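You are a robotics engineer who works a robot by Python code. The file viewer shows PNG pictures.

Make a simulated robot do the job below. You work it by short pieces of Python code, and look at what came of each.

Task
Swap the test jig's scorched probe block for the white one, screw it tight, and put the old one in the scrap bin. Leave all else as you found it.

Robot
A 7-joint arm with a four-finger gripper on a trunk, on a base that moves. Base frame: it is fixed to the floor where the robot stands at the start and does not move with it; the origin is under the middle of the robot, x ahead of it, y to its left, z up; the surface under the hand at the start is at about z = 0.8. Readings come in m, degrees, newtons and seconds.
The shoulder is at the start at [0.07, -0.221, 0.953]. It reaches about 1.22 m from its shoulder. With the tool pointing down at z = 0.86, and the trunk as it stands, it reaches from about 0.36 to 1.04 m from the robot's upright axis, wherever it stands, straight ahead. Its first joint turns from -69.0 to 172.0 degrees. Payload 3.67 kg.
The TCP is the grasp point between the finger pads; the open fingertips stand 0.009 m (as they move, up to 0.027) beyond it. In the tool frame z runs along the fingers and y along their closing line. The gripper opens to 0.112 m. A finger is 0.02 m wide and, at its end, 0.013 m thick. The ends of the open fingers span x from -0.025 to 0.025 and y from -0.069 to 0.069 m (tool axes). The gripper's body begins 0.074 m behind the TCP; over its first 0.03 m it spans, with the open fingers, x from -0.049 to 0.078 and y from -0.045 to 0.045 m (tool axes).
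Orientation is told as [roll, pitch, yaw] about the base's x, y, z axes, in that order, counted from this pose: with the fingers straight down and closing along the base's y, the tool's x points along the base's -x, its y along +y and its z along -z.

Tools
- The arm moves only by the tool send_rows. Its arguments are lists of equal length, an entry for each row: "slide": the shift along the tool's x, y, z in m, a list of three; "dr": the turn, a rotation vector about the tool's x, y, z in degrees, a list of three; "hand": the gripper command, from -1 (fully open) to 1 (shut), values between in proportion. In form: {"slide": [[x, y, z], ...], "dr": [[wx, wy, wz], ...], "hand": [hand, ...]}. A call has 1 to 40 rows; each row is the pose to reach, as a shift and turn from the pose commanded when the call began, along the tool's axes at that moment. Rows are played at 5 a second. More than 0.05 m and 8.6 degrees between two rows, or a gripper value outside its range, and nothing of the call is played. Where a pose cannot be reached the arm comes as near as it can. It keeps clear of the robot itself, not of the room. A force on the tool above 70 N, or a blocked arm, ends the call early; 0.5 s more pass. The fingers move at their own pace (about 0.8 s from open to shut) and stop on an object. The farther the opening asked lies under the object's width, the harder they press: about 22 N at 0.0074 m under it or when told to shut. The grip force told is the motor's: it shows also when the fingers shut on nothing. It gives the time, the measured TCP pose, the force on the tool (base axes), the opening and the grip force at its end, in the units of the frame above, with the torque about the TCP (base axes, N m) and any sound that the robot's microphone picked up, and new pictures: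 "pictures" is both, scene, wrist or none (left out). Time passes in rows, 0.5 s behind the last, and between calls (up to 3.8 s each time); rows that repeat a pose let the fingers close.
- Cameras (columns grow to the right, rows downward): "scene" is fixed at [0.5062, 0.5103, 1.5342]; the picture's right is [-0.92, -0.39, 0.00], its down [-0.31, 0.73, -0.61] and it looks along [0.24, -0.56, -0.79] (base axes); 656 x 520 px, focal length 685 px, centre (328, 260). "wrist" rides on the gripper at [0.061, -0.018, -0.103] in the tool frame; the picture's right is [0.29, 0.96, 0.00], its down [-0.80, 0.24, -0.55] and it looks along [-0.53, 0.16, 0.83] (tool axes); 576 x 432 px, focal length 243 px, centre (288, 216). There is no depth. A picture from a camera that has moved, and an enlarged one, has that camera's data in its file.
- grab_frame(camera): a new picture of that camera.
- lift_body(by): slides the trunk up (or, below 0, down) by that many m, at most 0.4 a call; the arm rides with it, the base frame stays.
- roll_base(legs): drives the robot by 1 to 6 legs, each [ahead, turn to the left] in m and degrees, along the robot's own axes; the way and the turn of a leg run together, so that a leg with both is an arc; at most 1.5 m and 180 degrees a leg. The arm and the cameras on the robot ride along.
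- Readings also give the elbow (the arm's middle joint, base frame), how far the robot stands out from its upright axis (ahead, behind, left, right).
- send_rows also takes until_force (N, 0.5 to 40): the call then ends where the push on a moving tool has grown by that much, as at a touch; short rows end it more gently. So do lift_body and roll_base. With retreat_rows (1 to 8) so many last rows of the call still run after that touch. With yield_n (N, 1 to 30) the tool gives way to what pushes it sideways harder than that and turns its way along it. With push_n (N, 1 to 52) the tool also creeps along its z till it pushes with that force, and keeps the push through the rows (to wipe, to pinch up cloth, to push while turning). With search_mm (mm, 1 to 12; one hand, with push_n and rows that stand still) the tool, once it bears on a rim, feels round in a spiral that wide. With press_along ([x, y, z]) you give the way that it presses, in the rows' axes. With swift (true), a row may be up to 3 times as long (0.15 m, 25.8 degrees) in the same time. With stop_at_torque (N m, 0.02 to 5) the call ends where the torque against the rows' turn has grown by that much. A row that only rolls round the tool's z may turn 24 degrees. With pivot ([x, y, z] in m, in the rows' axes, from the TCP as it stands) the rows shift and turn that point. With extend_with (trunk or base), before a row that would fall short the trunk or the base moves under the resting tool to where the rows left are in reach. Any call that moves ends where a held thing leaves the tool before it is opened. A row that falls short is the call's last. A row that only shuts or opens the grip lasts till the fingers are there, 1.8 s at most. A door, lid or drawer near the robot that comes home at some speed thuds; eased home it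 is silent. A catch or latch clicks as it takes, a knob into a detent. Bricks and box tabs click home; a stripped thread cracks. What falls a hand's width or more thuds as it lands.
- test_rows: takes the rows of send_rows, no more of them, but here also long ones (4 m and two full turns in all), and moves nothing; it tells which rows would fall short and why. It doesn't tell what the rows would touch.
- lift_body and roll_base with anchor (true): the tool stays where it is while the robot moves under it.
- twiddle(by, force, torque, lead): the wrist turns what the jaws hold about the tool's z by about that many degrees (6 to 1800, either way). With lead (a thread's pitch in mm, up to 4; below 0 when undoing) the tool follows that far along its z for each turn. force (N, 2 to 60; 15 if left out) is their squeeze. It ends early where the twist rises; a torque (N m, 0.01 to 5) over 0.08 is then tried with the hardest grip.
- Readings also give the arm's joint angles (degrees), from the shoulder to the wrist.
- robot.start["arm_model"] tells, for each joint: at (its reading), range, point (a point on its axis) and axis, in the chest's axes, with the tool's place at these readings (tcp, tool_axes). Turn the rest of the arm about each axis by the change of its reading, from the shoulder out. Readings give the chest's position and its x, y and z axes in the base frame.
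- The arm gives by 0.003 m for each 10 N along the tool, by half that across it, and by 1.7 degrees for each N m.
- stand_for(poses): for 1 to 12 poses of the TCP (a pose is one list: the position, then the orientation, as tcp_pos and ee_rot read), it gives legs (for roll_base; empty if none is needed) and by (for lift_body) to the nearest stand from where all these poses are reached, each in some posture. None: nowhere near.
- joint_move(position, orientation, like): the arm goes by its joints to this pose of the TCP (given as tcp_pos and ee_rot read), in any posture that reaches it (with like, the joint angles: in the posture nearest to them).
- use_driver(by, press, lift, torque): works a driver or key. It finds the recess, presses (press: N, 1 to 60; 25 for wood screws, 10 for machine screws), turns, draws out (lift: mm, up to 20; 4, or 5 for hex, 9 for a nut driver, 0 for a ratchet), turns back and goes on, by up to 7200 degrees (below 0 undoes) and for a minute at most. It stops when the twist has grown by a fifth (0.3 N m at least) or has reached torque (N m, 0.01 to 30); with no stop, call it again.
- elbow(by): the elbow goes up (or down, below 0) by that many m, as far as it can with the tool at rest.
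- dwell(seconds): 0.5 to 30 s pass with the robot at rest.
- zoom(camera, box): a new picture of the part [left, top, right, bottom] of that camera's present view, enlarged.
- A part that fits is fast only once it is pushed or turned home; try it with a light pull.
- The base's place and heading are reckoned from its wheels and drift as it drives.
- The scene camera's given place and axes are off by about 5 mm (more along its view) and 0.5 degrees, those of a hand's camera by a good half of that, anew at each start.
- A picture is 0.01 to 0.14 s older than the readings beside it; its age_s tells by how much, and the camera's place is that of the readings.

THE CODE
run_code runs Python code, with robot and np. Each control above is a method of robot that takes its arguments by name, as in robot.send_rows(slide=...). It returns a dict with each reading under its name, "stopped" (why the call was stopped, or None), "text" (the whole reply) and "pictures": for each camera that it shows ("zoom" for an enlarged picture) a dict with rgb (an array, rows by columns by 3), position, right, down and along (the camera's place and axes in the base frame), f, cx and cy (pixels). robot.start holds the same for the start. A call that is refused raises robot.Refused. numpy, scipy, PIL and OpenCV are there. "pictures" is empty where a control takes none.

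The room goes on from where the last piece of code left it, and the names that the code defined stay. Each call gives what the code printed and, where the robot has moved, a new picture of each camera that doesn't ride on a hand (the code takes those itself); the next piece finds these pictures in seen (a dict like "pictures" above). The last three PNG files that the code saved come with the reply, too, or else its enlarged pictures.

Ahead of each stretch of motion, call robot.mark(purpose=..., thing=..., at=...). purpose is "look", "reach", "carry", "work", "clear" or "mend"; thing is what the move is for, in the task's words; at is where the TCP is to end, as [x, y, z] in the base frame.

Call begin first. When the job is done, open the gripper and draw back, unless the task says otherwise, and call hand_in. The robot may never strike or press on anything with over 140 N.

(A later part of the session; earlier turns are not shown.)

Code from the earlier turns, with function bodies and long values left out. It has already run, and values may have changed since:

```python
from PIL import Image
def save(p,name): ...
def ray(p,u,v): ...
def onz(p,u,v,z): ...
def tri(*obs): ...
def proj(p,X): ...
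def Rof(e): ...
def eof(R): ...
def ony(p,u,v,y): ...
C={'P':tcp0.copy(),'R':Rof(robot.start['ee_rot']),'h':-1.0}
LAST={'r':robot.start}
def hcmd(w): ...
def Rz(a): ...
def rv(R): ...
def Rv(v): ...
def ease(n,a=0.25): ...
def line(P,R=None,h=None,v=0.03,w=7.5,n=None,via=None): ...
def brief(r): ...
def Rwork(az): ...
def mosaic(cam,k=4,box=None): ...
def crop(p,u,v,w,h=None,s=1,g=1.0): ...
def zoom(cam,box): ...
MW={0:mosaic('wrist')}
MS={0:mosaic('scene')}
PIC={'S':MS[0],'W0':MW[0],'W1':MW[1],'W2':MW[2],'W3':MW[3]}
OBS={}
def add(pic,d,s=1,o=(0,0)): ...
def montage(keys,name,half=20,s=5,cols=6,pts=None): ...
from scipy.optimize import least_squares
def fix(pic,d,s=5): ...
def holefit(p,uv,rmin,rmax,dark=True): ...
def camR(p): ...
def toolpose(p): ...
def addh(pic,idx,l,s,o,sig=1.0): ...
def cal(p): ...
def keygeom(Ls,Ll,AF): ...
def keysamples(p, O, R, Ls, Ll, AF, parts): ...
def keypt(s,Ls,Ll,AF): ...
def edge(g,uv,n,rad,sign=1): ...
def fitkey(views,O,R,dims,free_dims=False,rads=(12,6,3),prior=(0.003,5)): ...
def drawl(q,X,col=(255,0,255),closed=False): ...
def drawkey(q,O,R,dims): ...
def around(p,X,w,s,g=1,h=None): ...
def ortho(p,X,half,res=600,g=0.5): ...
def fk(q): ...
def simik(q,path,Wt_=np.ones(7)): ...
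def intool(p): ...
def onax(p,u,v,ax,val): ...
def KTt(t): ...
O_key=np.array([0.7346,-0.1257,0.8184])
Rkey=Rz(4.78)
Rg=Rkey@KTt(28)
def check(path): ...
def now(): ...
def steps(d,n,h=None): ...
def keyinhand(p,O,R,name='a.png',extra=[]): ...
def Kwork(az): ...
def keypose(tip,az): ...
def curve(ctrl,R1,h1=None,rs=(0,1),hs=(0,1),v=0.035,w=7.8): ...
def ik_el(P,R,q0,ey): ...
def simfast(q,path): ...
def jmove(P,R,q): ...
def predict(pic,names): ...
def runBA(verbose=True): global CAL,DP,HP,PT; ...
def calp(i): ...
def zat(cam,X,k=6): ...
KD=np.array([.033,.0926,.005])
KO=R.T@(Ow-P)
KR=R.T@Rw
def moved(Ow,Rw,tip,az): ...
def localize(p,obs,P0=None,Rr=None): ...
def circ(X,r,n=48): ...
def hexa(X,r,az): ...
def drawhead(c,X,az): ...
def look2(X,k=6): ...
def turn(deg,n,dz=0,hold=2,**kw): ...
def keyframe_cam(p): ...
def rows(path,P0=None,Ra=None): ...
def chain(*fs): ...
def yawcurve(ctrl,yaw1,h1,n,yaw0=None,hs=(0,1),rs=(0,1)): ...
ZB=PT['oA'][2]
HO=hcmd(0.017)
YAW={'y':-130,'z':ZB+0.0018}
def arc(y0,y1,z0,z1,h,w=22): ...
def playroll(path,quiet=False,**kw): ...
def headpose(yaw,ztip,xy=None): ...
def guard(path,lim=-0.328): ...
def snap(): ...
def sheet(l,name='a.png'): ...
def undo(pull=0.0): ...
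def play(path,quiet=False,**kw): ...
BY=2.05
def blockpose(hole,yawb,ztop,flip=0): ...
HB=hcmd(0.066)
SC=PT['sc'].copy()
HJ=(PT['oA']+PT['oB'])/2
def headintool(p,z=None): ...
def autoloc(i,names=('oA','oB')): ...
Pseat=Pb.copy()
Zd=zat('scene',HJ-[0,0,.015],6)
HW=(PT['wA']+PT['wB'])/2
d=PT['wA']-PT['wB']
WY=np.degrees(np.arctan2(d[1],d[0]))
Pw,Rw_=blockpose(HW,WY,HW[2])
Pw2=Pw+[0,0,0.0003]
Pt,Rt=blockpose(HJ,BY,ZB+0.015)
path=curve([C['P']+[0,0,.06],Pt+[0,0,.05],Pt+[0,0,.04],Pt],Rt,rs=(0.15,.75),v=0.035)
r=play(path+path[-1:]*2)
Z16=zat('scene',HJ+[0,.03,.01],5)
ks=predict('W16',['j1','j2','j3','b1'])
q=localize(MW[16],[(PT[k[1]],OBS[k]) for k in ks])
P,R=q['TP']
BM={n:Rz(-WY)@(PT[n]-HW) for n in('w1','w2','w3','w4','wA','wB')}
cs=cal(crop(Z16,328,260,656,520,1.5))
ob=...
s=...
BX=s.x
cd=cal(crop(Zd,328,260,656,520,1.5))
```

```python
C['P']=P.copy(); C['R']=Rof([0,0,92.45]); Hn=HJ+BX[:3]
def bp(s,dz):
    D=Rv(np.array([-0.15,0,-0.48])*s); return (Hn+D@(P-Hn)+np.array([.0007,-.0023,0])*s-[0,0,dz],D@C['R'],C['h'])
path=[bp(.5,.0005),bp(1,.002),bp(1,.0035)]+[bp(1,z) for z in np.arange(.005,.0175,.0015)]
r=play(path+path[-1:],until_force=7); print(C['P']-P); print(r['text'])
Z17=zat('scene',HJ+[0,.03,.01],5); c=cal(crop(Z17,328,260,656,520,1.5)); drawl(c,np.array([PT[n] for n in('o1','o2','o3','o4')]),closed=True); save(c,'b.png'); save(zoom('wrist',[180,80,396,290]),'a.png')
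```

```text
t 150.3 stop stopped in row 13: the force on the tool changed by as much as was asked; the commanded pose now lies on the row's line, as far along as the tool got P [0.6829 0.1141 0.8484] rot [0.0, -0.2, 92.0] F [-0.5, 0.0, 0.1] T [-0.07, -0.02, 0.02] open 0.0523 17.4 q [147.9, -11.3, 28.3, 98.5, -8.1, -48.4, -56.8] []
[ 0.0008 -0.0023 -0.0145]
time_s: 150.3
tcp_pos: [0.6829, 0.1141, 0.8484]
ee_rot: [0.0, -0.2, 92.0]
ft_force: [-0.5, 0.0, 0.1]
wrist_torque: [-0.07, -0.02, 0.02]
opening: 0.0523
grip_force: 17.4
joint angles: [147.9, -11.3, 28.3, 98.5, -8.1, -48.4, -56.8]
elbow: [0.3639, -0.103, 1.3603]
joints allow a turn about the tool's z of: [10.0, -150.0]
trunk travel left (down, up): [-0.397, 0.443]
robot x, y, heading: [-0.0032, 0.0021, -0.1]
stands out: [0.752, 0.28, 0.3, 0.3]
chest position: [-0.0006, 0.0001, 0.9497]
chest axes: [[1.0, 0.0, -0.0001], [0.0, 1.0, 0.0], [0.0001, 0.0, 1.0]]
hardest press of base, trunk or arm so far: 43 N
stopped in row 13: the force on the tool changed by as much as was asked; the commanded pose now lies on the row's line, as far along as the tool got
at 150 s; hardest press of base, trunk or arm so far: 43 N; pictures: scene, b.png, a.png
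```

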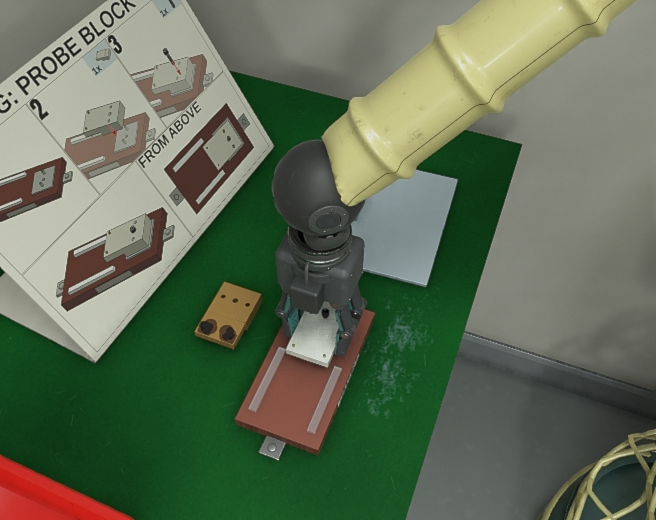

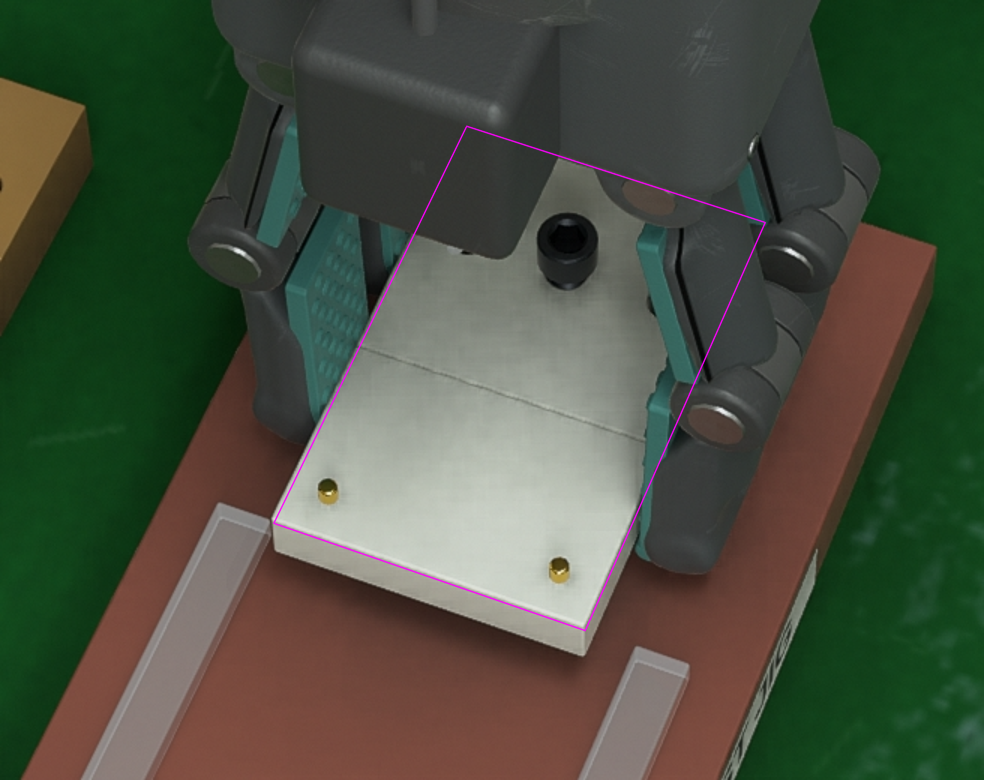

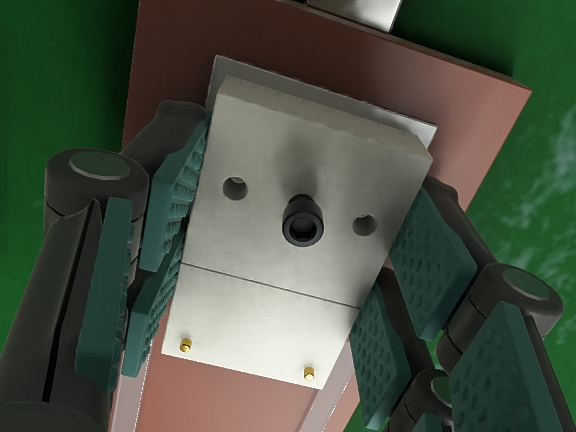

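```python
for ys in (range(92,250,8),range(92,-20,-8)):
    path=[(*headpose(y,ZB+.007),0) for y in ys]; s=simik(LAST['r']['joint angles'],path); print(np.c_[ys,s][::2].round(2))
Zs=zat('scene',SC,6); c=around(cal(Zs),SC+[0,0,.003],120,5,0.6); drawhead(c,SC+[0,0,.0052],0); save(c,'a.png')
MW[17]=mosaic('wrist',box=[144,0,432,324]); q=autoloc(17); P,R=q['TP']; print(P-C['P'],eof(R),eof(C['R']))
c=around(q,SC+[0,0,.003],160,4,0.6); drawhead(c,SC+[0,0,.0052],0); save(c,'b.png')
```

```text
[[  92.    148.95  -10.8    28.68   97.96   -7.96  -50.14  -56.99    0.36   -0.11    1.37]
 [ 108.    147.56   -7.89   31.6    98.46  -13.63  -50.58  -68.37    0.37   -0.13    1.37]
 [ 124.    146.02   -5.01   34.5    98.98  -19.17  -51.36  -79.93    0.38   -0.16    1.36]
 [ 140.    144.33   -2.18   37.39   99.49  -24.53  -52.46  -91.72    0.4    -0.18    1.36]
 [ 156.    142.49    0.59   40.27   99.94  -29.63  -53.89 -103.84    0.41   -0.2     1.35]
 [ 172.    140.51    3.24   43.13  100.31  -34.42  -55.6  -116.32    0.42   -0.23    1.34]
 [ 188.    138.42    5.72   45.99  100.55  -38.83  -57.54 -129.22    0.43   -0.25    1.32]
 [ 204.    136.23    8.01   48.82  100.66  -42.85  -59.64 -142.54    0.45   -0.27    1.31]
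 [ 220.    133.99   10.05   51.61  100.62  -46.46  -61.85 -156.28    0.46   -0.28    1.29]
 [ 236.    131.73   11.82   54.35  100.44  -49.69  -64.1  -170.41    0.47   -0.3     1.28]]
[[ 92.   148.95 -10.8   28.68  97.96  -7.96 -50.14 -56.99   0.36  -0.11   1.37]
 [ 76.   150.22 -13.71  25.73  97.52  -2.24 -50.01 -45.7    0.35  -0.08   1.37]
 [ 60.   151.37 -16.64  22.76  97.19   3.48 -50.2  -34.44   0.34  -0.06   1.37]
 [ 44.   152.42 -19.57  19.78  96.97   9.15 -50.67 -23.16   0.32  -0.04   1.37]
 [ 28.   153.37 -22.53  16.79  96.9   14.71 -51.42 -11.78   0.31  -0.01   1.36]
 [ 12.   154.23 -25.5   13.83  96.97  20.13 -52.42  -0.25   0.3    0.01   1.36]
 [ -4.   155.01 -28.5   10.9   97.18  25.34 -53.67  11.47   0.29   0.03   1.35]]
loc [-0.0003  0.0003 -0.0001  0.0013 -0.0036  0.007 ] [ 0.2  0.4 -0.1 -0.3]
[ 0.     -0.0001  0.0008] [ 0.063  -0.106  91.9613] [ 0.0058  0.1499 91.97  ]
at 150 s; hardest press of base, trunk or arm so far: 43 N; pictures: a.png, b.png
```

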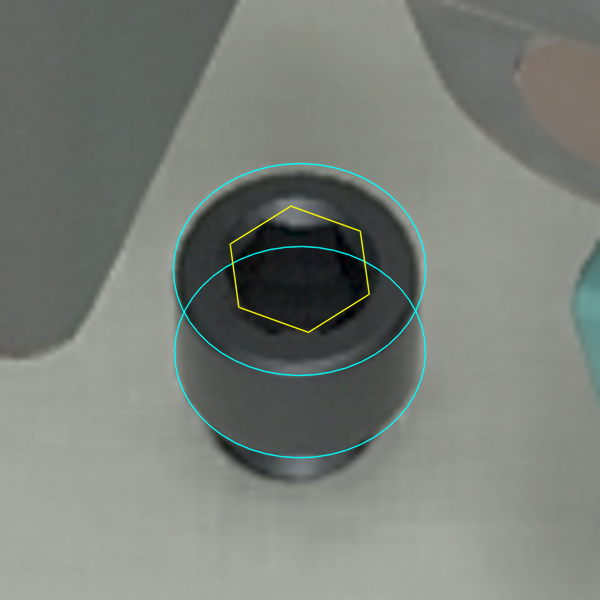

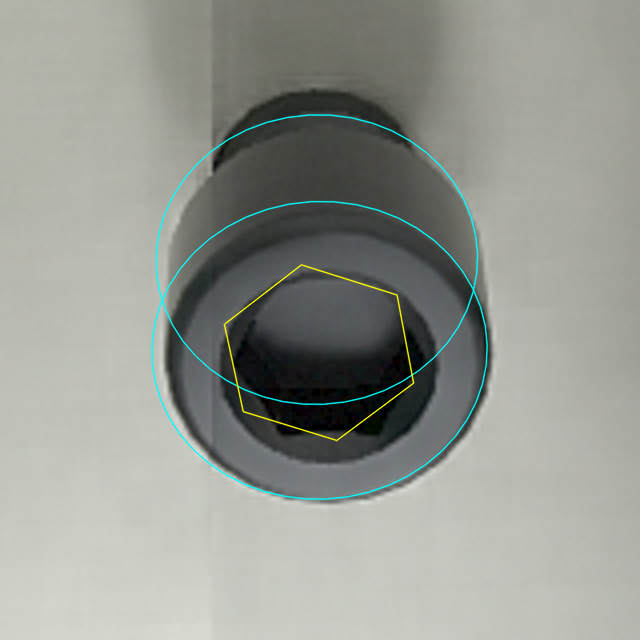

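```python
C['P']=P.copy(); C['R']=Rof([0,0,91.97]); OFF=np.array([0,0.0003]); HG=hcmd(0.0045)
robot.mark(purpose='clear',thing='white probe block',at=headpose(92,ZB+.009)[0].tolist())
z0=ZB+0.0052+0.0014
r=play(chain(lambda:[(C['P'],C['R'],HB)],lambda:line(*headpose(92,z0+.003),HB,n=3)))
robot.mark(purpose='work',thing='screw: run it in by its head',at=headpose(42,ZB+.0014)[0].tolist())
YA,YB=222,42
path=[(p,R,HB+(HO-HB)*min(1,(i+1)/5)) for i,(p,R,h) in enumerate(arc(92,YA,z0+.003,z0,HO,24))]+[(*headpose(YA,z0),HG)]*2+arc(YA,YB,z0,z0-.001,HG,18); guard(path)
r=play(path,swift=True); print(r['elbow']); YAW['z']=z0-.0005
SH=[]; snap()
def doin(end=YB):
    z=YAW['z']; z1=max(z-0.0005*(YA-end)/180,ZB+.0014)
    path=[(C['P'],C['R'],HO)]+arc(YB,YA,z,z,HO,25)+[(*headpose(YA,z),HG)]*2+arc(YA,end,z,z1,HG,24); guard(path)
    r=play(path,swift=True); YAW['z']=z1; snap(); return r
for i in range(2): r=doin()
sheet(SH)
```

```text
t 151.7 stop None P [0.6834 0.1133 0.8704] rot [0.0, -0.2, 92.0] F [0.1, -0.7, -0.7] T [-0.01, 0.01, -0.01] open 0.066 0.1 q [149.2, -10.5, 28.8, 97.8, -8.0, -50.6, -56.9] []
t 156.6 stop None P [0.6921 0.109  0.866 ] rot [0.3, 0.1, 41.9] F [-0.3, 0.0, -0.2] T [-0.03, 0.03, 0.03] open 0.0095 13.6 q [148.9, -11.6, 27.1, 97.0, -5.8, -50.5, -9.2] []
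[0.3612, -0.1008, 1.3654]
t 162.0 stop None P [0.6921 0.1095 0.8681] rot [0.3, 0.2, 41.9] F [-2.4, -1.8, 1.5] T [-0.05, 0.06, -0.02] open 0.0089 14.0 q [148.9, -11.5, 27.2, 96.8, -6.0, -50.9, -9.0] []
t 168.1 stop None P [0.692  0.1081 0.8666] rot [0.3, 0.5, 41.4] F [-2.2, -0.4, 4.2] T [-0.06, 0.08, -0.01] open 0.0089 16.2 q [148.7, -11.4, 27.3, 96.8, -6.2, -51.0, -8.4] []
at 168 s; hardest press of base, trunk or arm so far: 43 N; pictures: scene, a.png
```

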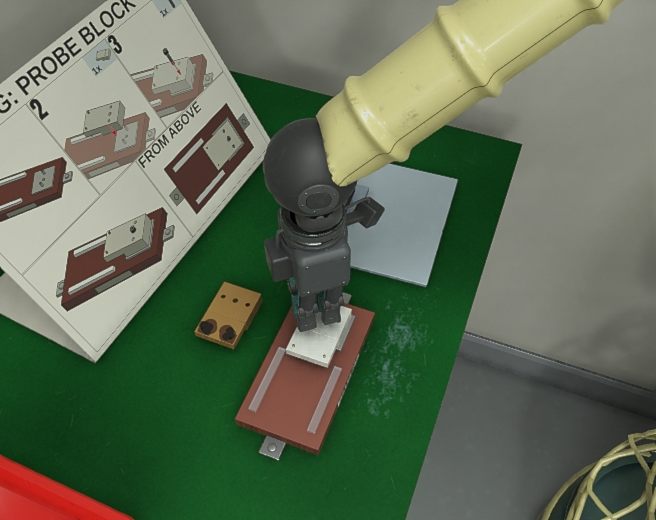

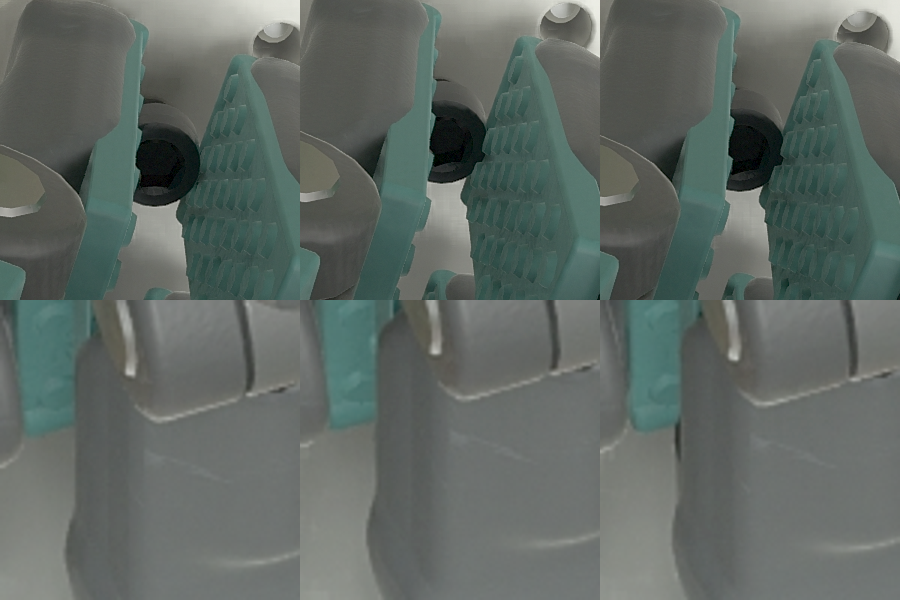

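```python
MW[18]=mosaic('wrist',box=[144,0,432,324]); PIC['W18']=MW[18]
ks=predict('W18',['oB','o2','o3','j2','j1','b1']); montage(ks,'a.png',half=40,s=2.5)
save(around(cal(MW[18]),SC,200,4,0.5),'b.png'); print(r['text'])
```

```text
time_s: 168.1
tcp_pos: [0.692, 0.1081, 0.8666]
ee_rot: [0.3, 0.5, 41.4]
ft_force: [-2.2, -0.4, 4.2]
wrist_torque: [-0.06, 0.08, -0.01]
opening: 0.0089
grip_force: 16.2
joint angles: [148.7, -11.4, 27.3, 96.8, -6.2, -51.0, -8.4]
elbow: [0.3607, -0.1026, 1.3656]
joints allow a turn about the tool's z of: [10.0, -200.0]
trunk travel left (down, up): [-0.397, 0.443]
robot x, y, heading: [-0.0032, 0.0021, -0.1]
stands out: [0.762, 0.28, 0.3, 0.301]
chest position: [0.0008, 0.0002, 0.949]
chest axes: [[1.0, 0.0001, 0.0002], [-0.0001, 1.0, 0.0002], [-0.0002, -0.0002, 1.0]]
hardest press of base, trunk or arm so far: 43 N
at 168 s; hardest press of base, trunk or arm so far: 43 N; pictures: a.png, b.png
```

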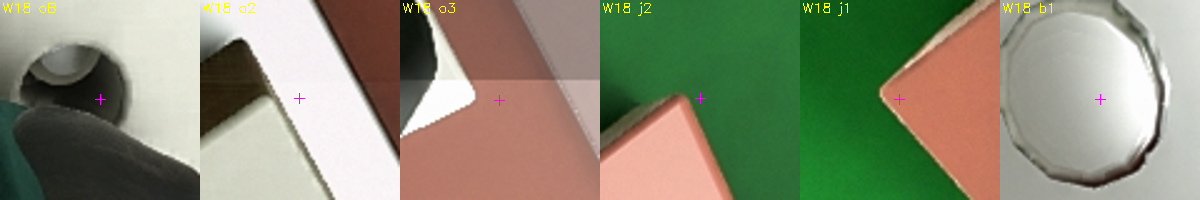

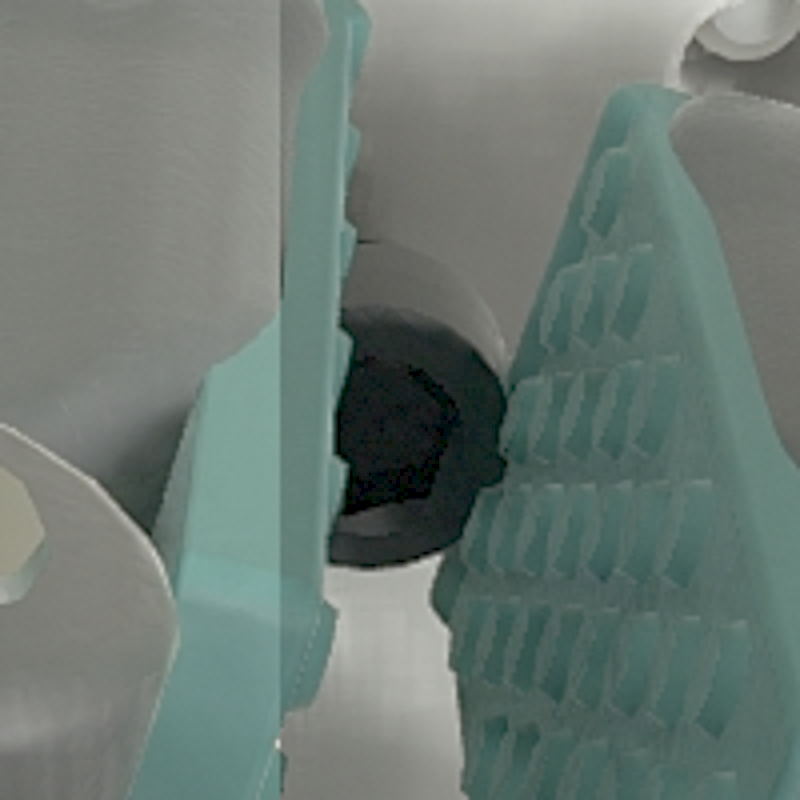

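```python
fix('W18',dict(oB=(-25,-6),o2=(-27,-5),o3=(-22,-2),j2=(-16,-6),j1=(-20,-6),b1=(-18,-8)),2.5)
q=localize(MW[18],[(PT[k[1]],OBS[k]) for k in ks]); c0=around(cal(MW[18]),SC,200,4,0.5); c=dict(q); c.update({k:c0[k] for k in('rgb','f','cx','cy')})
print([(z,proj(c,SC+[0,0,z/1000]).round(0)) for z in(2,3,3.5,4,5)], q['TP'][0]-C['P'])
```

```text
loc [-0.001   0.0009  0.0001 -0.0033 -0.0491  0.1118] [ 1.2  0.5  1.5 -0.3  0.8 -0.3 -2.2  0.1  0.1 -0.4 -0.8  0.5]
[(2, array([365., 415.])), (3, array([365., 427.])), (3.5, array([366., 433.])), (4, array([366., 439.])), (5, array([366., 451.]))] [-0.0003 -0.0007  0.001 ]
at 168 s; hardest press of base, trunk or arm so far: 43 N; pictures: none, as the robot has not moved
```

```python
for i in range(7):
    r=doin()
    if r['stopped'] or r['opening']<0.008: break
    F=np.array(r['ft_force']); print('   Tz at screw',round(r['wrist_torque'][2]+np.cross(C['P']-SC,F)[2],3))
print(YAW['z']-ZB); sheet(SH[-4:])
```

```text
t 173.8 stop None P [0.692  0.1083 0.8661] rot [0.1, 0.2, 41.5] F [-0.1, -2.4, 2.9] T [-0.06, 0.09, 0.05] open 0.0089 15.3 q [148.8, -11.5, 27.2, 96.9, -6.3, -50.8, -8.6] []
   Tz at screw 0.029
t 179.1 stop None P [0.692  0.1095 0.8672] rot [0.3, 0.0, 42.1] F [-0.8, 1.0, 0.5] T [0.11, 0.04, 0.01] open 0.0089 15.8 q [148.5, -10.9, 27.8, 96.9, -7.1, -50.8, -8.4] []
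   Tz at screw 0.026
t 184.2 stop None P [0.692  0.1106 0.8647] rot [0.2, 0.3, 41.5] F [-0.3, -2.7, 2.7] T [-0.03, 0.06, 0.01] open 0.0089 15.2 q [148.2, -10.5, 28.2, 96.8, -8.3, -51.0, -7.0] []
   Tz at screw -0.012
t 189.6 stop None P [0.6909 0.1088 0.8651] rot [0.4, 0.1, 41.6] F [-3.1, -2.7, 0.4] T [-0.04, 0.08, -0.01] open 0.0089 14.1 q [147.8, -9.9, 28.7, 97.0, -9.1, -50.7, -6.5] []
   Tz at screw -0.008
t 195.2 stop None P [0.6915 0.1087 0.8633] rot [0.3, 0.2, 42.0] F [-1.5, 0.9, -0.3] T [0.05, -0.02, 0.01] open 0.0089 15.3 q [147.5, -9.6, 29.2, 96.9, -10.0, -50.9, -6.0] []
   Tz at screw 0.031
t 200.8 stop None P [0.6905 0.1092 0.8642] rot [0.5, 0.2, 41.7] F [-2.7, -1.1, 0.9] T [0.02, 0.05, 0.01] open 0.0089 15.3 q [147.3, -9.3, 29.3, 96.9, -10.2, -51.0, -5.5] []
   Tz at screw 0.023
t 206.1 stop None P [0.6915 0.1093 0.8637] rot [0.2, 0.3, 41.6] F [-0.3, -3.5, 1.0] T [-0.06, 0.05, 0.04] open 0.0089 16.3 q [147.3, -9.2, 29.5, 97.0, -10.8, -51.0, -5.1] []
   Tz at screw 0.011
0.00160000000000049
at 206 s; hardest press of base, trunk or arm so far: 43 N; pictures: scene, a.png
```

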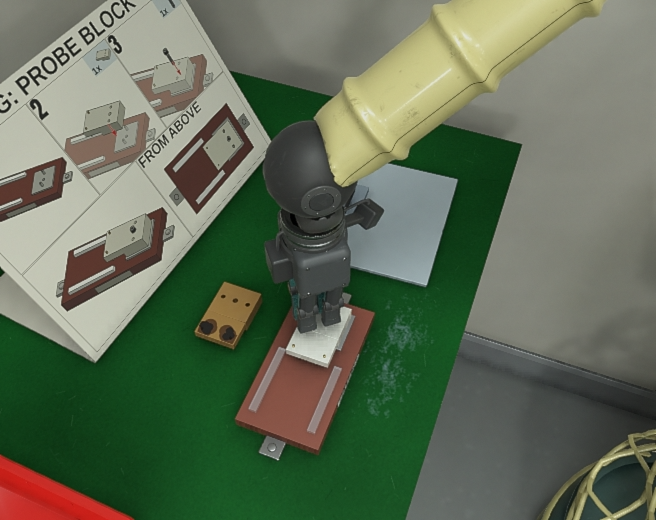

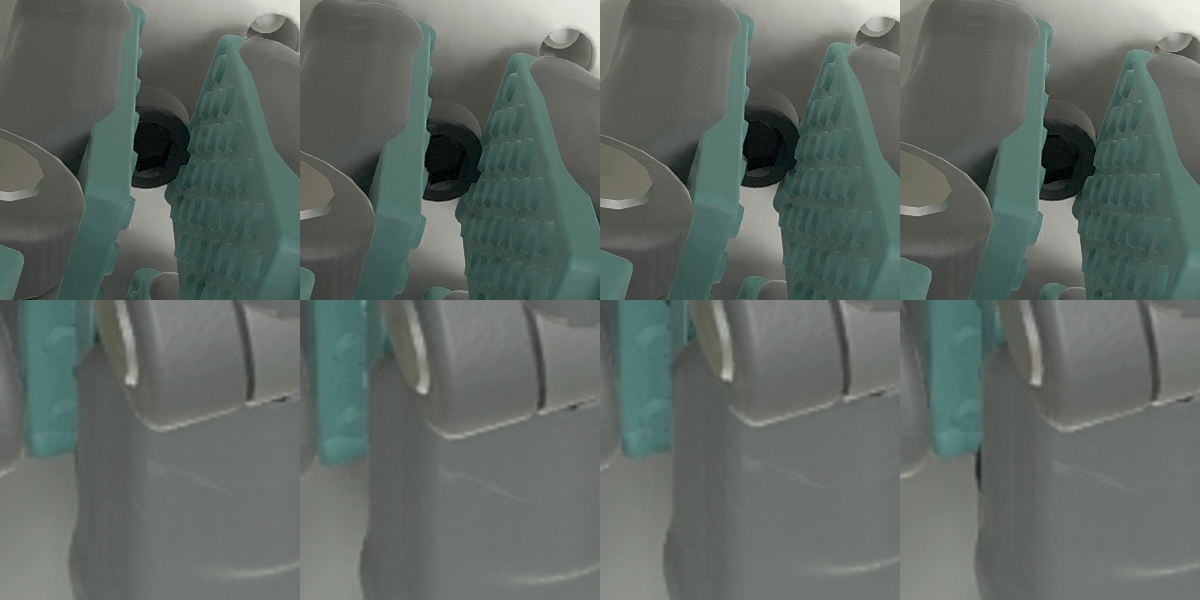

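```python
HG=1.0
r=doin(); F=np.array(r['ft_force']); print('   Tz at screw',round(r['wrist_torque'][2]+np.cross(C['P']-SC,F)[2],3)); print(r['text'])
Image.fromarray(np.hstack([crop(a,288,216,170,170,3,0.35)['rgb'] for a,b in SH[-3:]])).save('c.png')
MW[19]=mosaic('wrist',box=[144,0,432,324]); PIC['W19']=MW[19]
ks=predict('W19',['oB','o2','o3','j2','j1','b1']); montage(ks,'a.png',half=40,s=2.5)
save(around(cal(MW[19]),SC,200,4,0.5),'b.png')
```

```text
t 211.4 stop None P [0.6924 0.1102 0.8637] rot [0.4, -0.1, 41.9] F [0.7, 1.7, 1.1] T [0.07, -0.03, -0.01] open 0.0096 21.5 q [147.1, -8.8, 29.9, 97.0, -11.4, -50.9, -4.9] []
   Tz at screw -0.001
time_s: 211.4
tcp_pos: [0.6924, 0.1102, 0.8637]
ee_rot: [0.4, -0.1, 41.9]
ft_force: [0.7, 1.7, 1.1]
wrist_torque: [0.07, -0.03, -0.01]
opening: 0.0096
grip_force: 21.5
joint angles: [147.1, -8.8, 29.9, 97.0, -11.4, -50.9, -4.9]
elbow: [0.3753, -0.1216, 1.3611]
joints allow a turn about the tool's z of: [20.0, -200.0]
trunk travel left (down, up): [-0.397, 0.443]
robot x, y, heading: [-0.0032, 0.002, -0.1]
stands out: [0.762, 0.28, 0.3, 0.3]
chest position: [0.0003, 0.0005, 0.9492]
chest axes: [[1.0, 0.0001, -0.0002], [-0.0001, 1.0, 0.0], [0.0002, 0.0, 1.0]]
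hardest press of base, trunk or arm so far: 43 N
at 211 s; hardest press of base, trunk or arm so far: 43 N; pictures: scene, c.png, a.png, b.png
```

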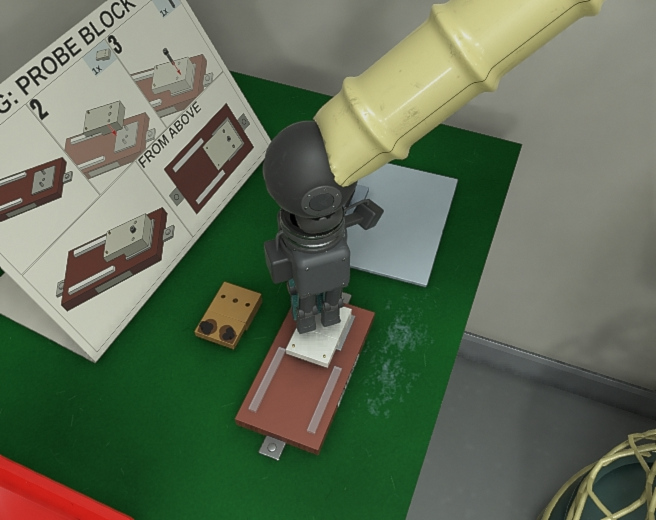

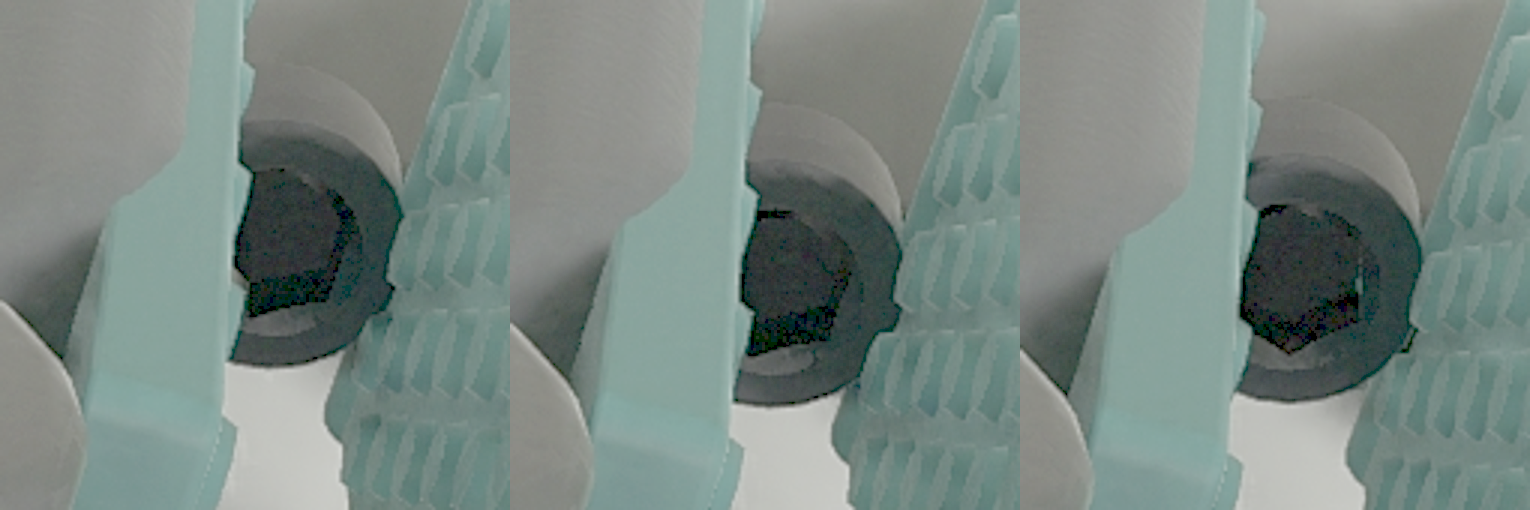

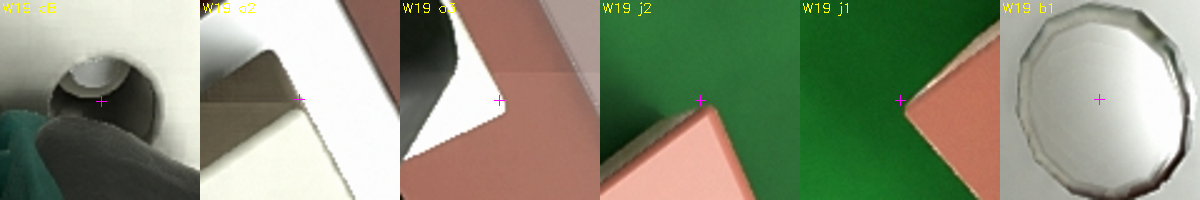

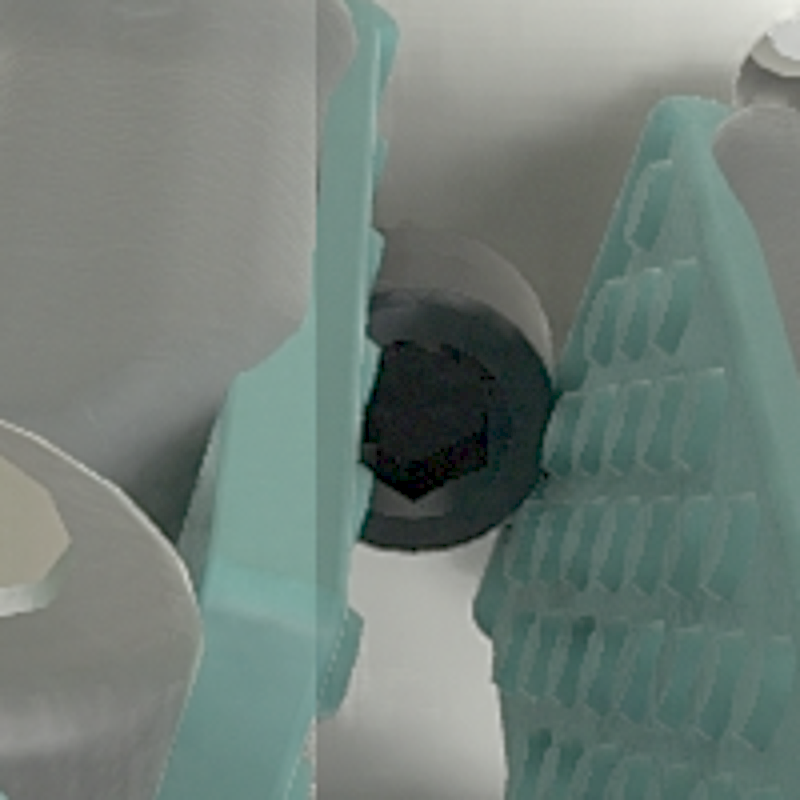

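```python
robot.mark(purpose='clear',thing='screw',at=(C['P']+[0,0,.05]).tolist())
path=chain(lambda:[(C['P'],C['R'],HO)],lambda:curve([C['P']+[0,0,.03],C['P']+[0,-.025,.05]],Rof([0,0,48]),rs=(.3,1),v=0.015))
r=play(path)
Zs=zat('scene',SC,6); Zs0=None
Image.fromarray(np.hstack([ortho(cal(MS[0]),SC,.006,600),ortho(cal(Zs),SC,.006,600)])).save('a.png')
Pg=O_key+Rkey@np.array([0,0.0775,0])-0.0204*Rg[:,2]
path=curve([Pg-0.10*Rg[:,2],Pg-0.012*Rg[:,2]],Rg,hcmd(.008),rs=(0,.85)); s=simik(LAST['r']['joint angles'],path); print(s.round(2))
```

```text
t 213.9 stop None P [0.6919 0.086  0.9113] rot [0.4, -0.1, 47.8] F [-0.2, 0.2, -0.3] T [0.01, 0.0, 0.0] open 0.0169 0.1 q [149.6, -4.5, 31.2, 97.2, -14.1, -55.1, -10.3] []
[[149.93  -4.32  30.97  97.96 -15.14 -54.21 -11.25   0.36  -0.16   1.38]
 [151.64  -2.92  30.4  101.27 -18.71 -50.99 -14.8    0.34  -0.18   1.39]
 [153.48  -1.27  29.42 105.15 -23.08 -46.82 -18.79   0.33  -0.19   1.4 ]
 [154.96   0.04  28.26 108.68 -27.55 -42.28 -22.43   0.32  -0.2    1.41]
 [156.11   0.93  26.88 111.87 -32.14 -37.32 -25.68   0.31  -0.21   1.41]
 [156.9    1.26  25.23 114.7  -36.85 -31.86 -28.5    0.3   -0.22   1.42]
 [157.36   0.84  23.22 117.16 -41.68 -25.78 -30.81   0.3   -0.21   1.42]
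 [157.47  -0.59  20.76 119.14 -46.39 -19.04 -32.46   0.3   -0.2    1.42]
 [156.62  -2.28  18.75 119.65 -48.77 -14.62 -32.77   0.31  -0.19   1.41]
 [155.38  -3.3   17.83 119.18 -49.14 -13.14 -32.37   0.32  -0.18   1.41]
 [155.09  -3.55  17.64 119.04 -49.19 -12.83 -32.27   0.32  -0.18   1.41]]
at 214 s; hardest press of base, trunk or arm so far: 43 N; pictures: scene, a.png
```

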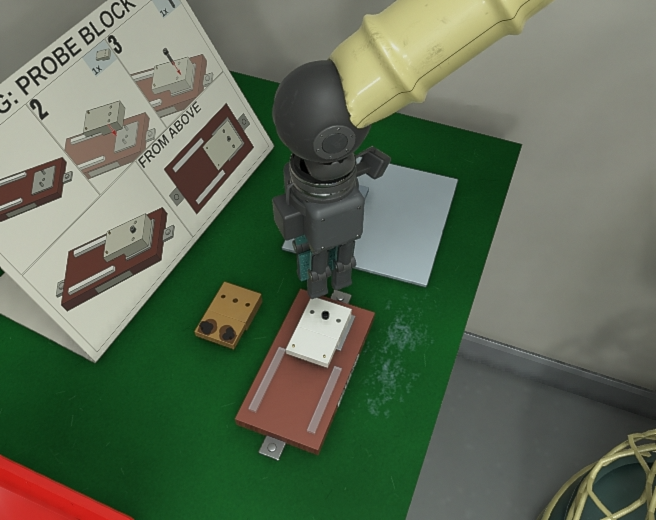

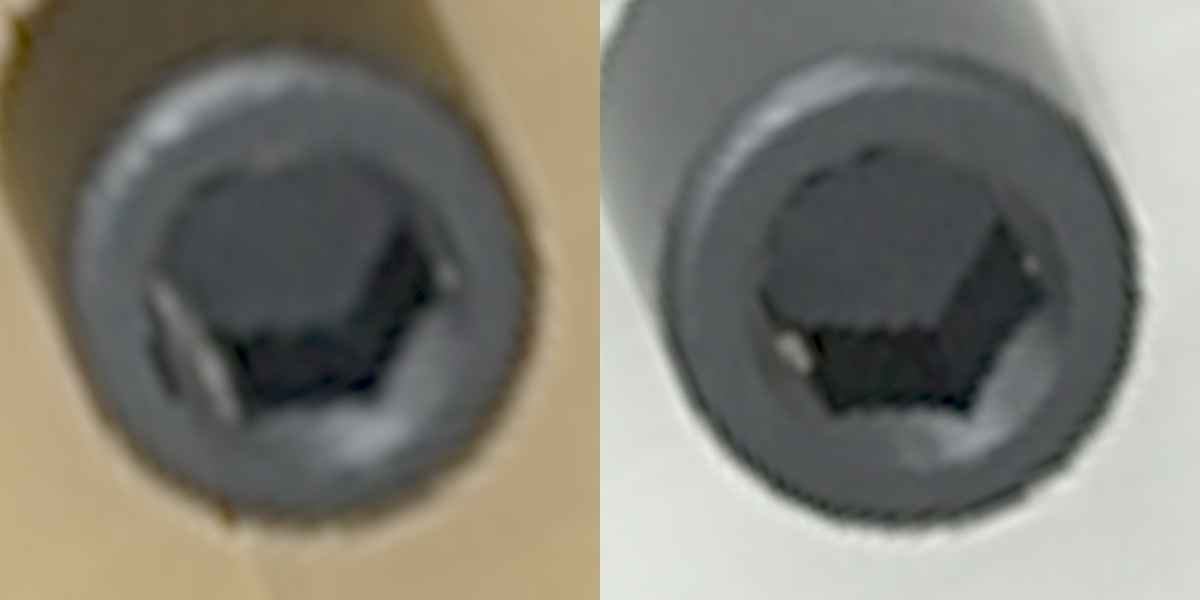

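```python
q=cal(MW[12]); q12=localize(MW[12],[(PT['w1'],np.array([402,338])/0.8),(PT['w2'],np.array([634,446])/0.8),(PT['wA'],np.array([403.5,450.5])/0.8)])
Ok2,Rk2,_=fitkey([(q12,[('L',.014,1,True),('S',.013,.022,False)])],O_key+[0,0,.0004],Rkey,KD,rads=(14,8,4),prior=(.001,1)); print(Ok2,rv(Rk2))
Zs1=Zs
robot.mark(purpose='reach',thing='hex key',at=Pg.tolist())
path=curve([Pg-0.10*Rg[:,2],Pg-0.014*Rg[:,2]],Rg,hcmd(.008),rs=(0,.85),hs=(0,.5)); check(path)
r=play(path+path[-1:]); print(r['elbow'])
MW[20]=mosaic('wrist',box=[216,0,504,216]); q=intool(MW[20]); P,R=toolpose(MW[20])
Ot,Rt_,_=fitkey([(q,[('L',.014,.055,False),('S',.013,1,True)])],R.T@(Ok2-P),R.T@Rkey,KD,rads=(20,10,4),prior=(.001,.3))
print('key in tool',Ot,Ot+Rt_[:,1]*.07,rv(R@Rt_),'world',P+R@Ot)
c=crop(q,450,400,900,800,1,0.7); drawkey(c,Ot,Rt_,KD); save(c,'a.png'); save(zoom('scene',[300,175,400,255]),'b.png')
```

```text
loc [ 0.0005 -0.0005  0.001  -0.0059  0.0114 -0.0963] [ 0.5 -4.7 -1.2  2.6  0.6  2.5]
n 60 med 0.22091303913175026 sd [0.0002 0.0002 0.0008 0.3821 0.4804 0.1292 0.     0.     0.    ]
[ 0.7346 -0.1278  0.8213] [-0.2264 -0.2525  4.2248]
pred q [155.  -3.  18. 119. -49. -13. -32.] qmin [150.  -4.  18.  98. -49. -54. -33.] qmax [158.   1.  31. 120. -15. -13. -11.] elbow y min -0.218 rows 11
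t 216.5 stop None P [ 0.7132 -0.0495  0.8479] rot [-27.8, -0.2, 94.8] F [-0.5, 0.3, -0.3] T [-0.01, 0.05, 0.01] open 0.0071 0.1 q [155.3, -3.0, 18.0, 119.0, -48.4, -13.4, -33.2] []
[0.3181, -0.1857, 1.4061]
n 56 med 0.44239154399400693 sd [0.0001 0.0001 0.0004 0.4146 0.1748 0.0886 0.     0.     0.    ]
key in tool [ 0.0782 -0.0006  0.032 ] [ 0.0082 -0.0006  0.0331] [-0.5818  0.0635  4.4851] world [ 0.7345 -0.1249  0.8205]
at 216 s; hardest press of base, trunk or arm so far: 43 N; pictures: scene, a.png, b.png
```

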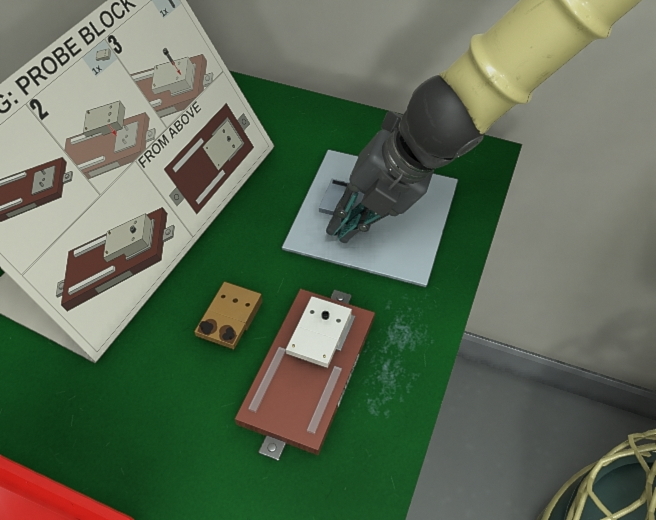

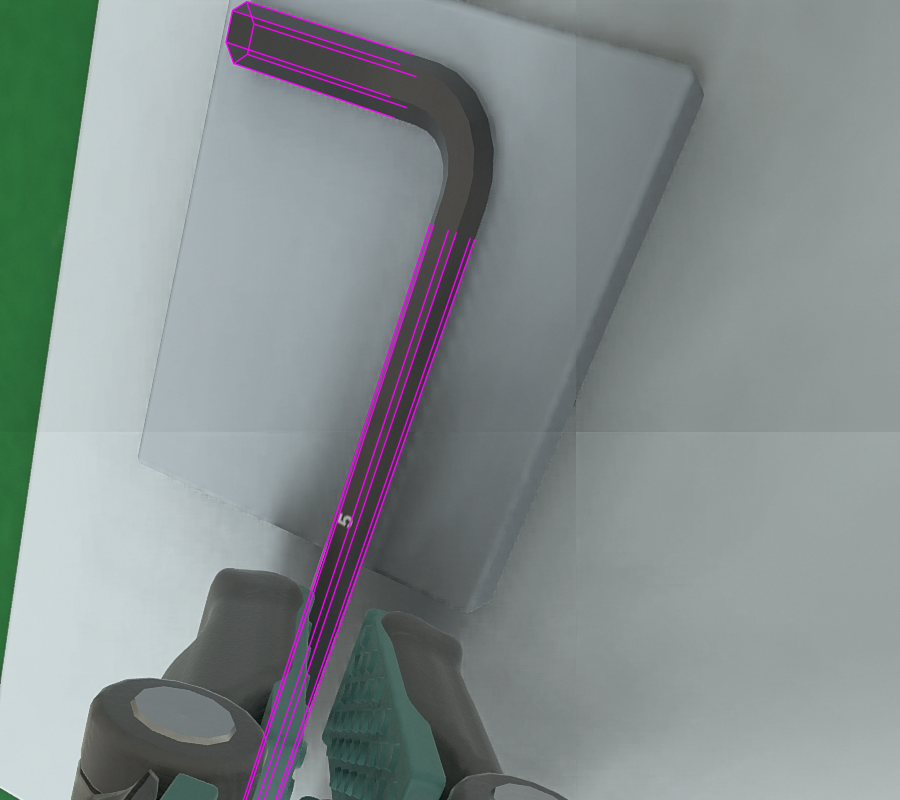

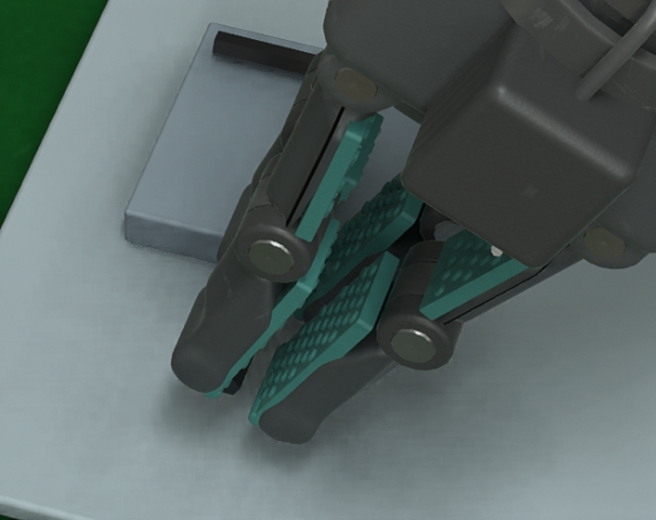

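```python
P0=C['P'].copy(); h=hcmd(0.0107)
path=[(P0+Rg@[0.0003,-0.0004*min(1,(i+1)/2),z],Rg,h) for i,z in enumerate((.001,.003,.005,.007,.009,.0105,.012,.013,.014,.015,.016))]
r=play(path,until_force=2.5); print(Rg.T@(C['P']-P0)); save(zoom('wrist',[190,0,430,180]),'a.png')
P0=C['P'].copy()
r=play([(P0+Rg@[0,0,.0016],Rg,1.0)]*3); Pgrip=C['P'].copy()
MW[21]=mosaic('wrist',box=[216,0,504,216]); q=intool(MW[21])
Ot,Rt_,_=fitkey([(q,[('L',.014,.047,False),('S',.013,1,True)])],KO,KR,KD,rads=(20,10,4),prior=(.001,.3)); print(Ot,KO,rv(KR.T@Rt_))
c=crop(q,450,400,900,800,1,0.7); drawkey(c,Ot,Rt_,KD); save(c,'c.png'); save(zoom('scene',[300,175,400,255]),'b.png')
```

```text
t 219.1 stop stopped in row 11: the force on the tool changed by as much as was asked; the commanded pose now lies on the row's line, as far along as the tool got P [ 0.719  -0.0492  0.8372] rot [-27.8, -0.1, 94.8] F [-0.5, 0.9, 0.9] T [0.0, 0.03, 0.01] open 0.0113 0.1 q [154.1, -3.9, 17.2, 118.4, -48.5, -12.2, -32.9] []
[ 0.0003 -0.0004  0.0135]
t 219.7 stop None P [ 0.7195 -0.0491  0.8364] rot [-27.9, -0.1, 94.9] F [-1.7, -0.2, 5.0] T [-0.13, -0.04, -0.01] open 0.0052 20.2 q [154.1, -4.4, 17.2, 118.4, -48.5, -12.1, -32.7] ['mean force: [-0.76, -0.55, 4.55]']
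n 52 med 0.29010121263205746 sd [0.     0.     0.0002 0.3741 0.145  0.086  0.     0.     0.    ]
[0.0775 0.0001 0.0185] [0.0762 0.0003 0.0188] [-2.3389 -0.044  -0.0695]
at 220 s; hardest press of base, trunk or arm so far: 43 N; pictures: scene, a.png, c.png, b.png
```

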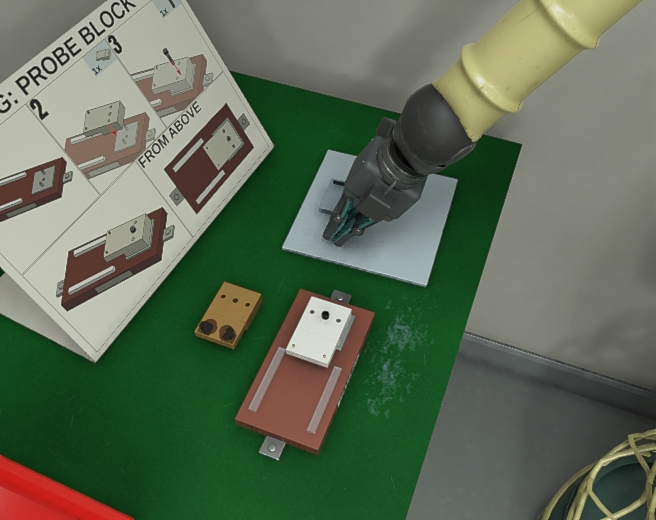

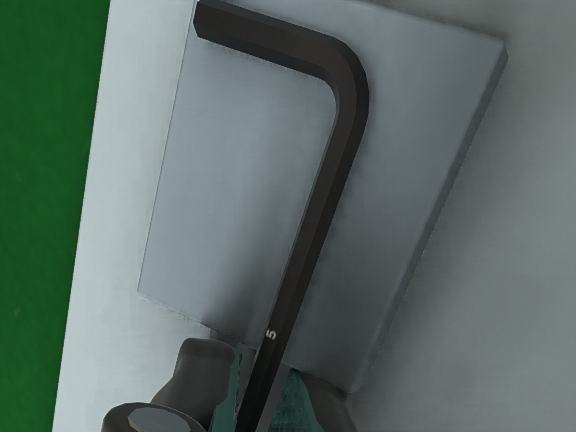

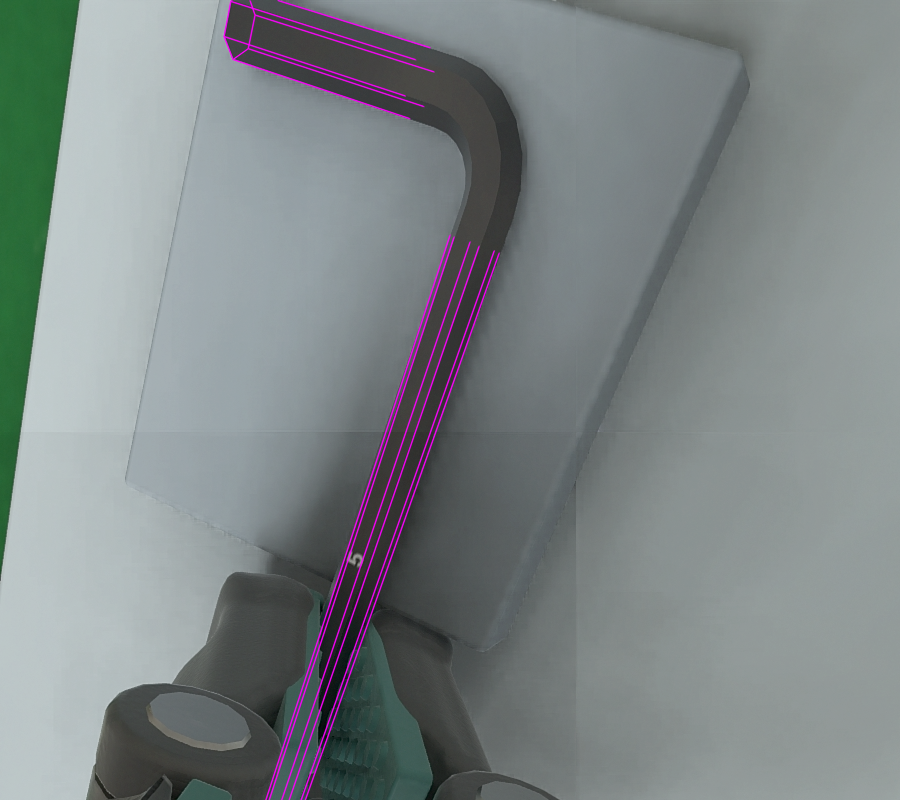

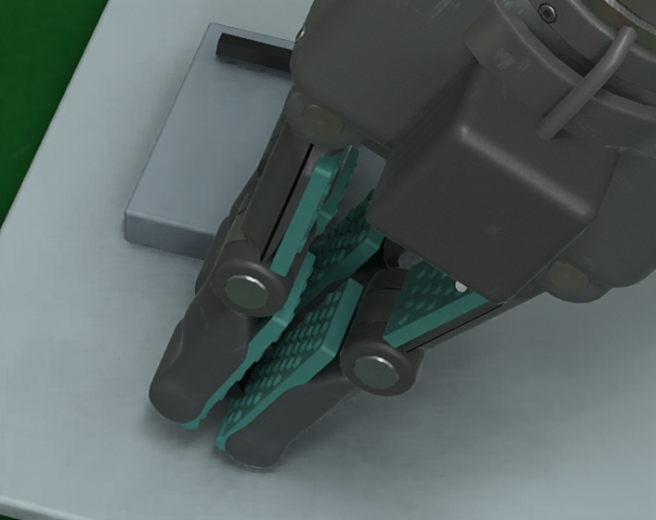

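```python
KO=np.array([0.0779,0.0002,0.0195])
P1=np.array([0.745,0.0,0.995])
lift=curve([C['P']+[0,0,.09],P1],C['R']); s=check(lift); ql=s[-1,:7]
P2,R2=keypose(SC+[0,0,0.065],0); qt=ik_el(P2,R2,ql,-0.19); print(qt)
tips=np.array([(lambda t:t[0]+t[1]@(KO+KR[:,0]*KD[0]))(fk(ql+(qt-ql)*s)) for s in np.linspace(0,1,9)]); print(tips); assert tips[:,2].min()>0.845 and tips[-3:,2].min()>0.855
robot.mark(purpose='carry',thing='hex key to the screw',at=keypose(SC,0)[0].tolist())
r=play(lift); assert r['opening']>0.004
r=jmove(P2,R2,qt)
path=line(*keypose(SC+[0,0,0.005],0),v=0.015); check(path); r=play(path+path[-1:])
MW[22]=mosaic('wrist',box=[100,0,532,216]); PIC['W22']=MW[22]; Zk=zat('scene',SC+[.018,0,.02])
ks=predict('W22',['oA','o1','o4','j1','j4']); montage(ks,'a.png',half=40,s=2.5)
save(crop(MW[22],864,432,1728,864,0.75,0.8),'b.png'); save(crop(Zk,328,260,656,520,1.6,0.6),'c.png')
```

```text
pred q [158.   5.  29. 107. -42. -35. -41.] qmin [155.  -4.  18. 107. -48. -35. -41.] qmax [158.   5.  29. 118. -42. -13. -33.] elbow y min -0.246 rows 7
[145.2696  -2.8004   9.7515  98.8018  71.6285 -62.0445 -36.9616]
[[ 0.7933 -0.0743  0.9774]
 [ 0.7592 -0.0859  0.9308]
 [ 0.7222 -0.0827  0.8942]
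 [ 0.6878 -0.0658  0.8691]
 [ 0.6608 -0.0379  0.856 ]
 [ 0.645  -0.0027  0.8546]
 [ 0.6431  0.0354  0.8637]
 [ 0.6558  0.0716  0.8818]
 [ 0.6825  0.1013  0.907 ]]
t 221.6 stop None P [0.7441 0.0005 0.9926] rot [-27.9, -0.3, 94.8] F [0.0, -0.4, -1.2] T [0.01, -0.02, -0.02] open 0.0052 19.9 q [158.3, 4.7, 29.3, 106.8, -41.2, -35.2, -41.9] []
t 225.6 stop None P [0.7604 0.0845 0.9491] rot [61.6, -0.6, -0.2] F [0.5, 0.8, 0.5] T [-0.02, -0.03, -0.03] open 0.0052 20.4 q [145.9, -3.8, 8.9, 98.9, 72.8, -62.9, -37.2] []
[0.3926, -0.1811, 1.3569] [0.825, 0.28, 0.3, 0.3]
pred q [141.  -3.   9. 100.  74. -61. -43.] qmin [141.  -4.   9.  99.  73. -63. -43.] qmax [145.  -3.   9. 100.  74. -61. -38.] elbow y min -0.184 rows 6
t 227.2 stop None P [0.7599 0.0851 0.8893] rot [61.5, -0.2, 0.1] F [-0.1, 0.8, -1.0] T [0.03, 0.0, 0.01] open 0.0052 21.0 q [141.3, -3.7, 9.0, 99.9, 74.5, -61.0, -42.7] []
at 227 s; hardest press of base, trunk or arm so far: 43 N; pictures: scene, a.png, b.png, c.png
```

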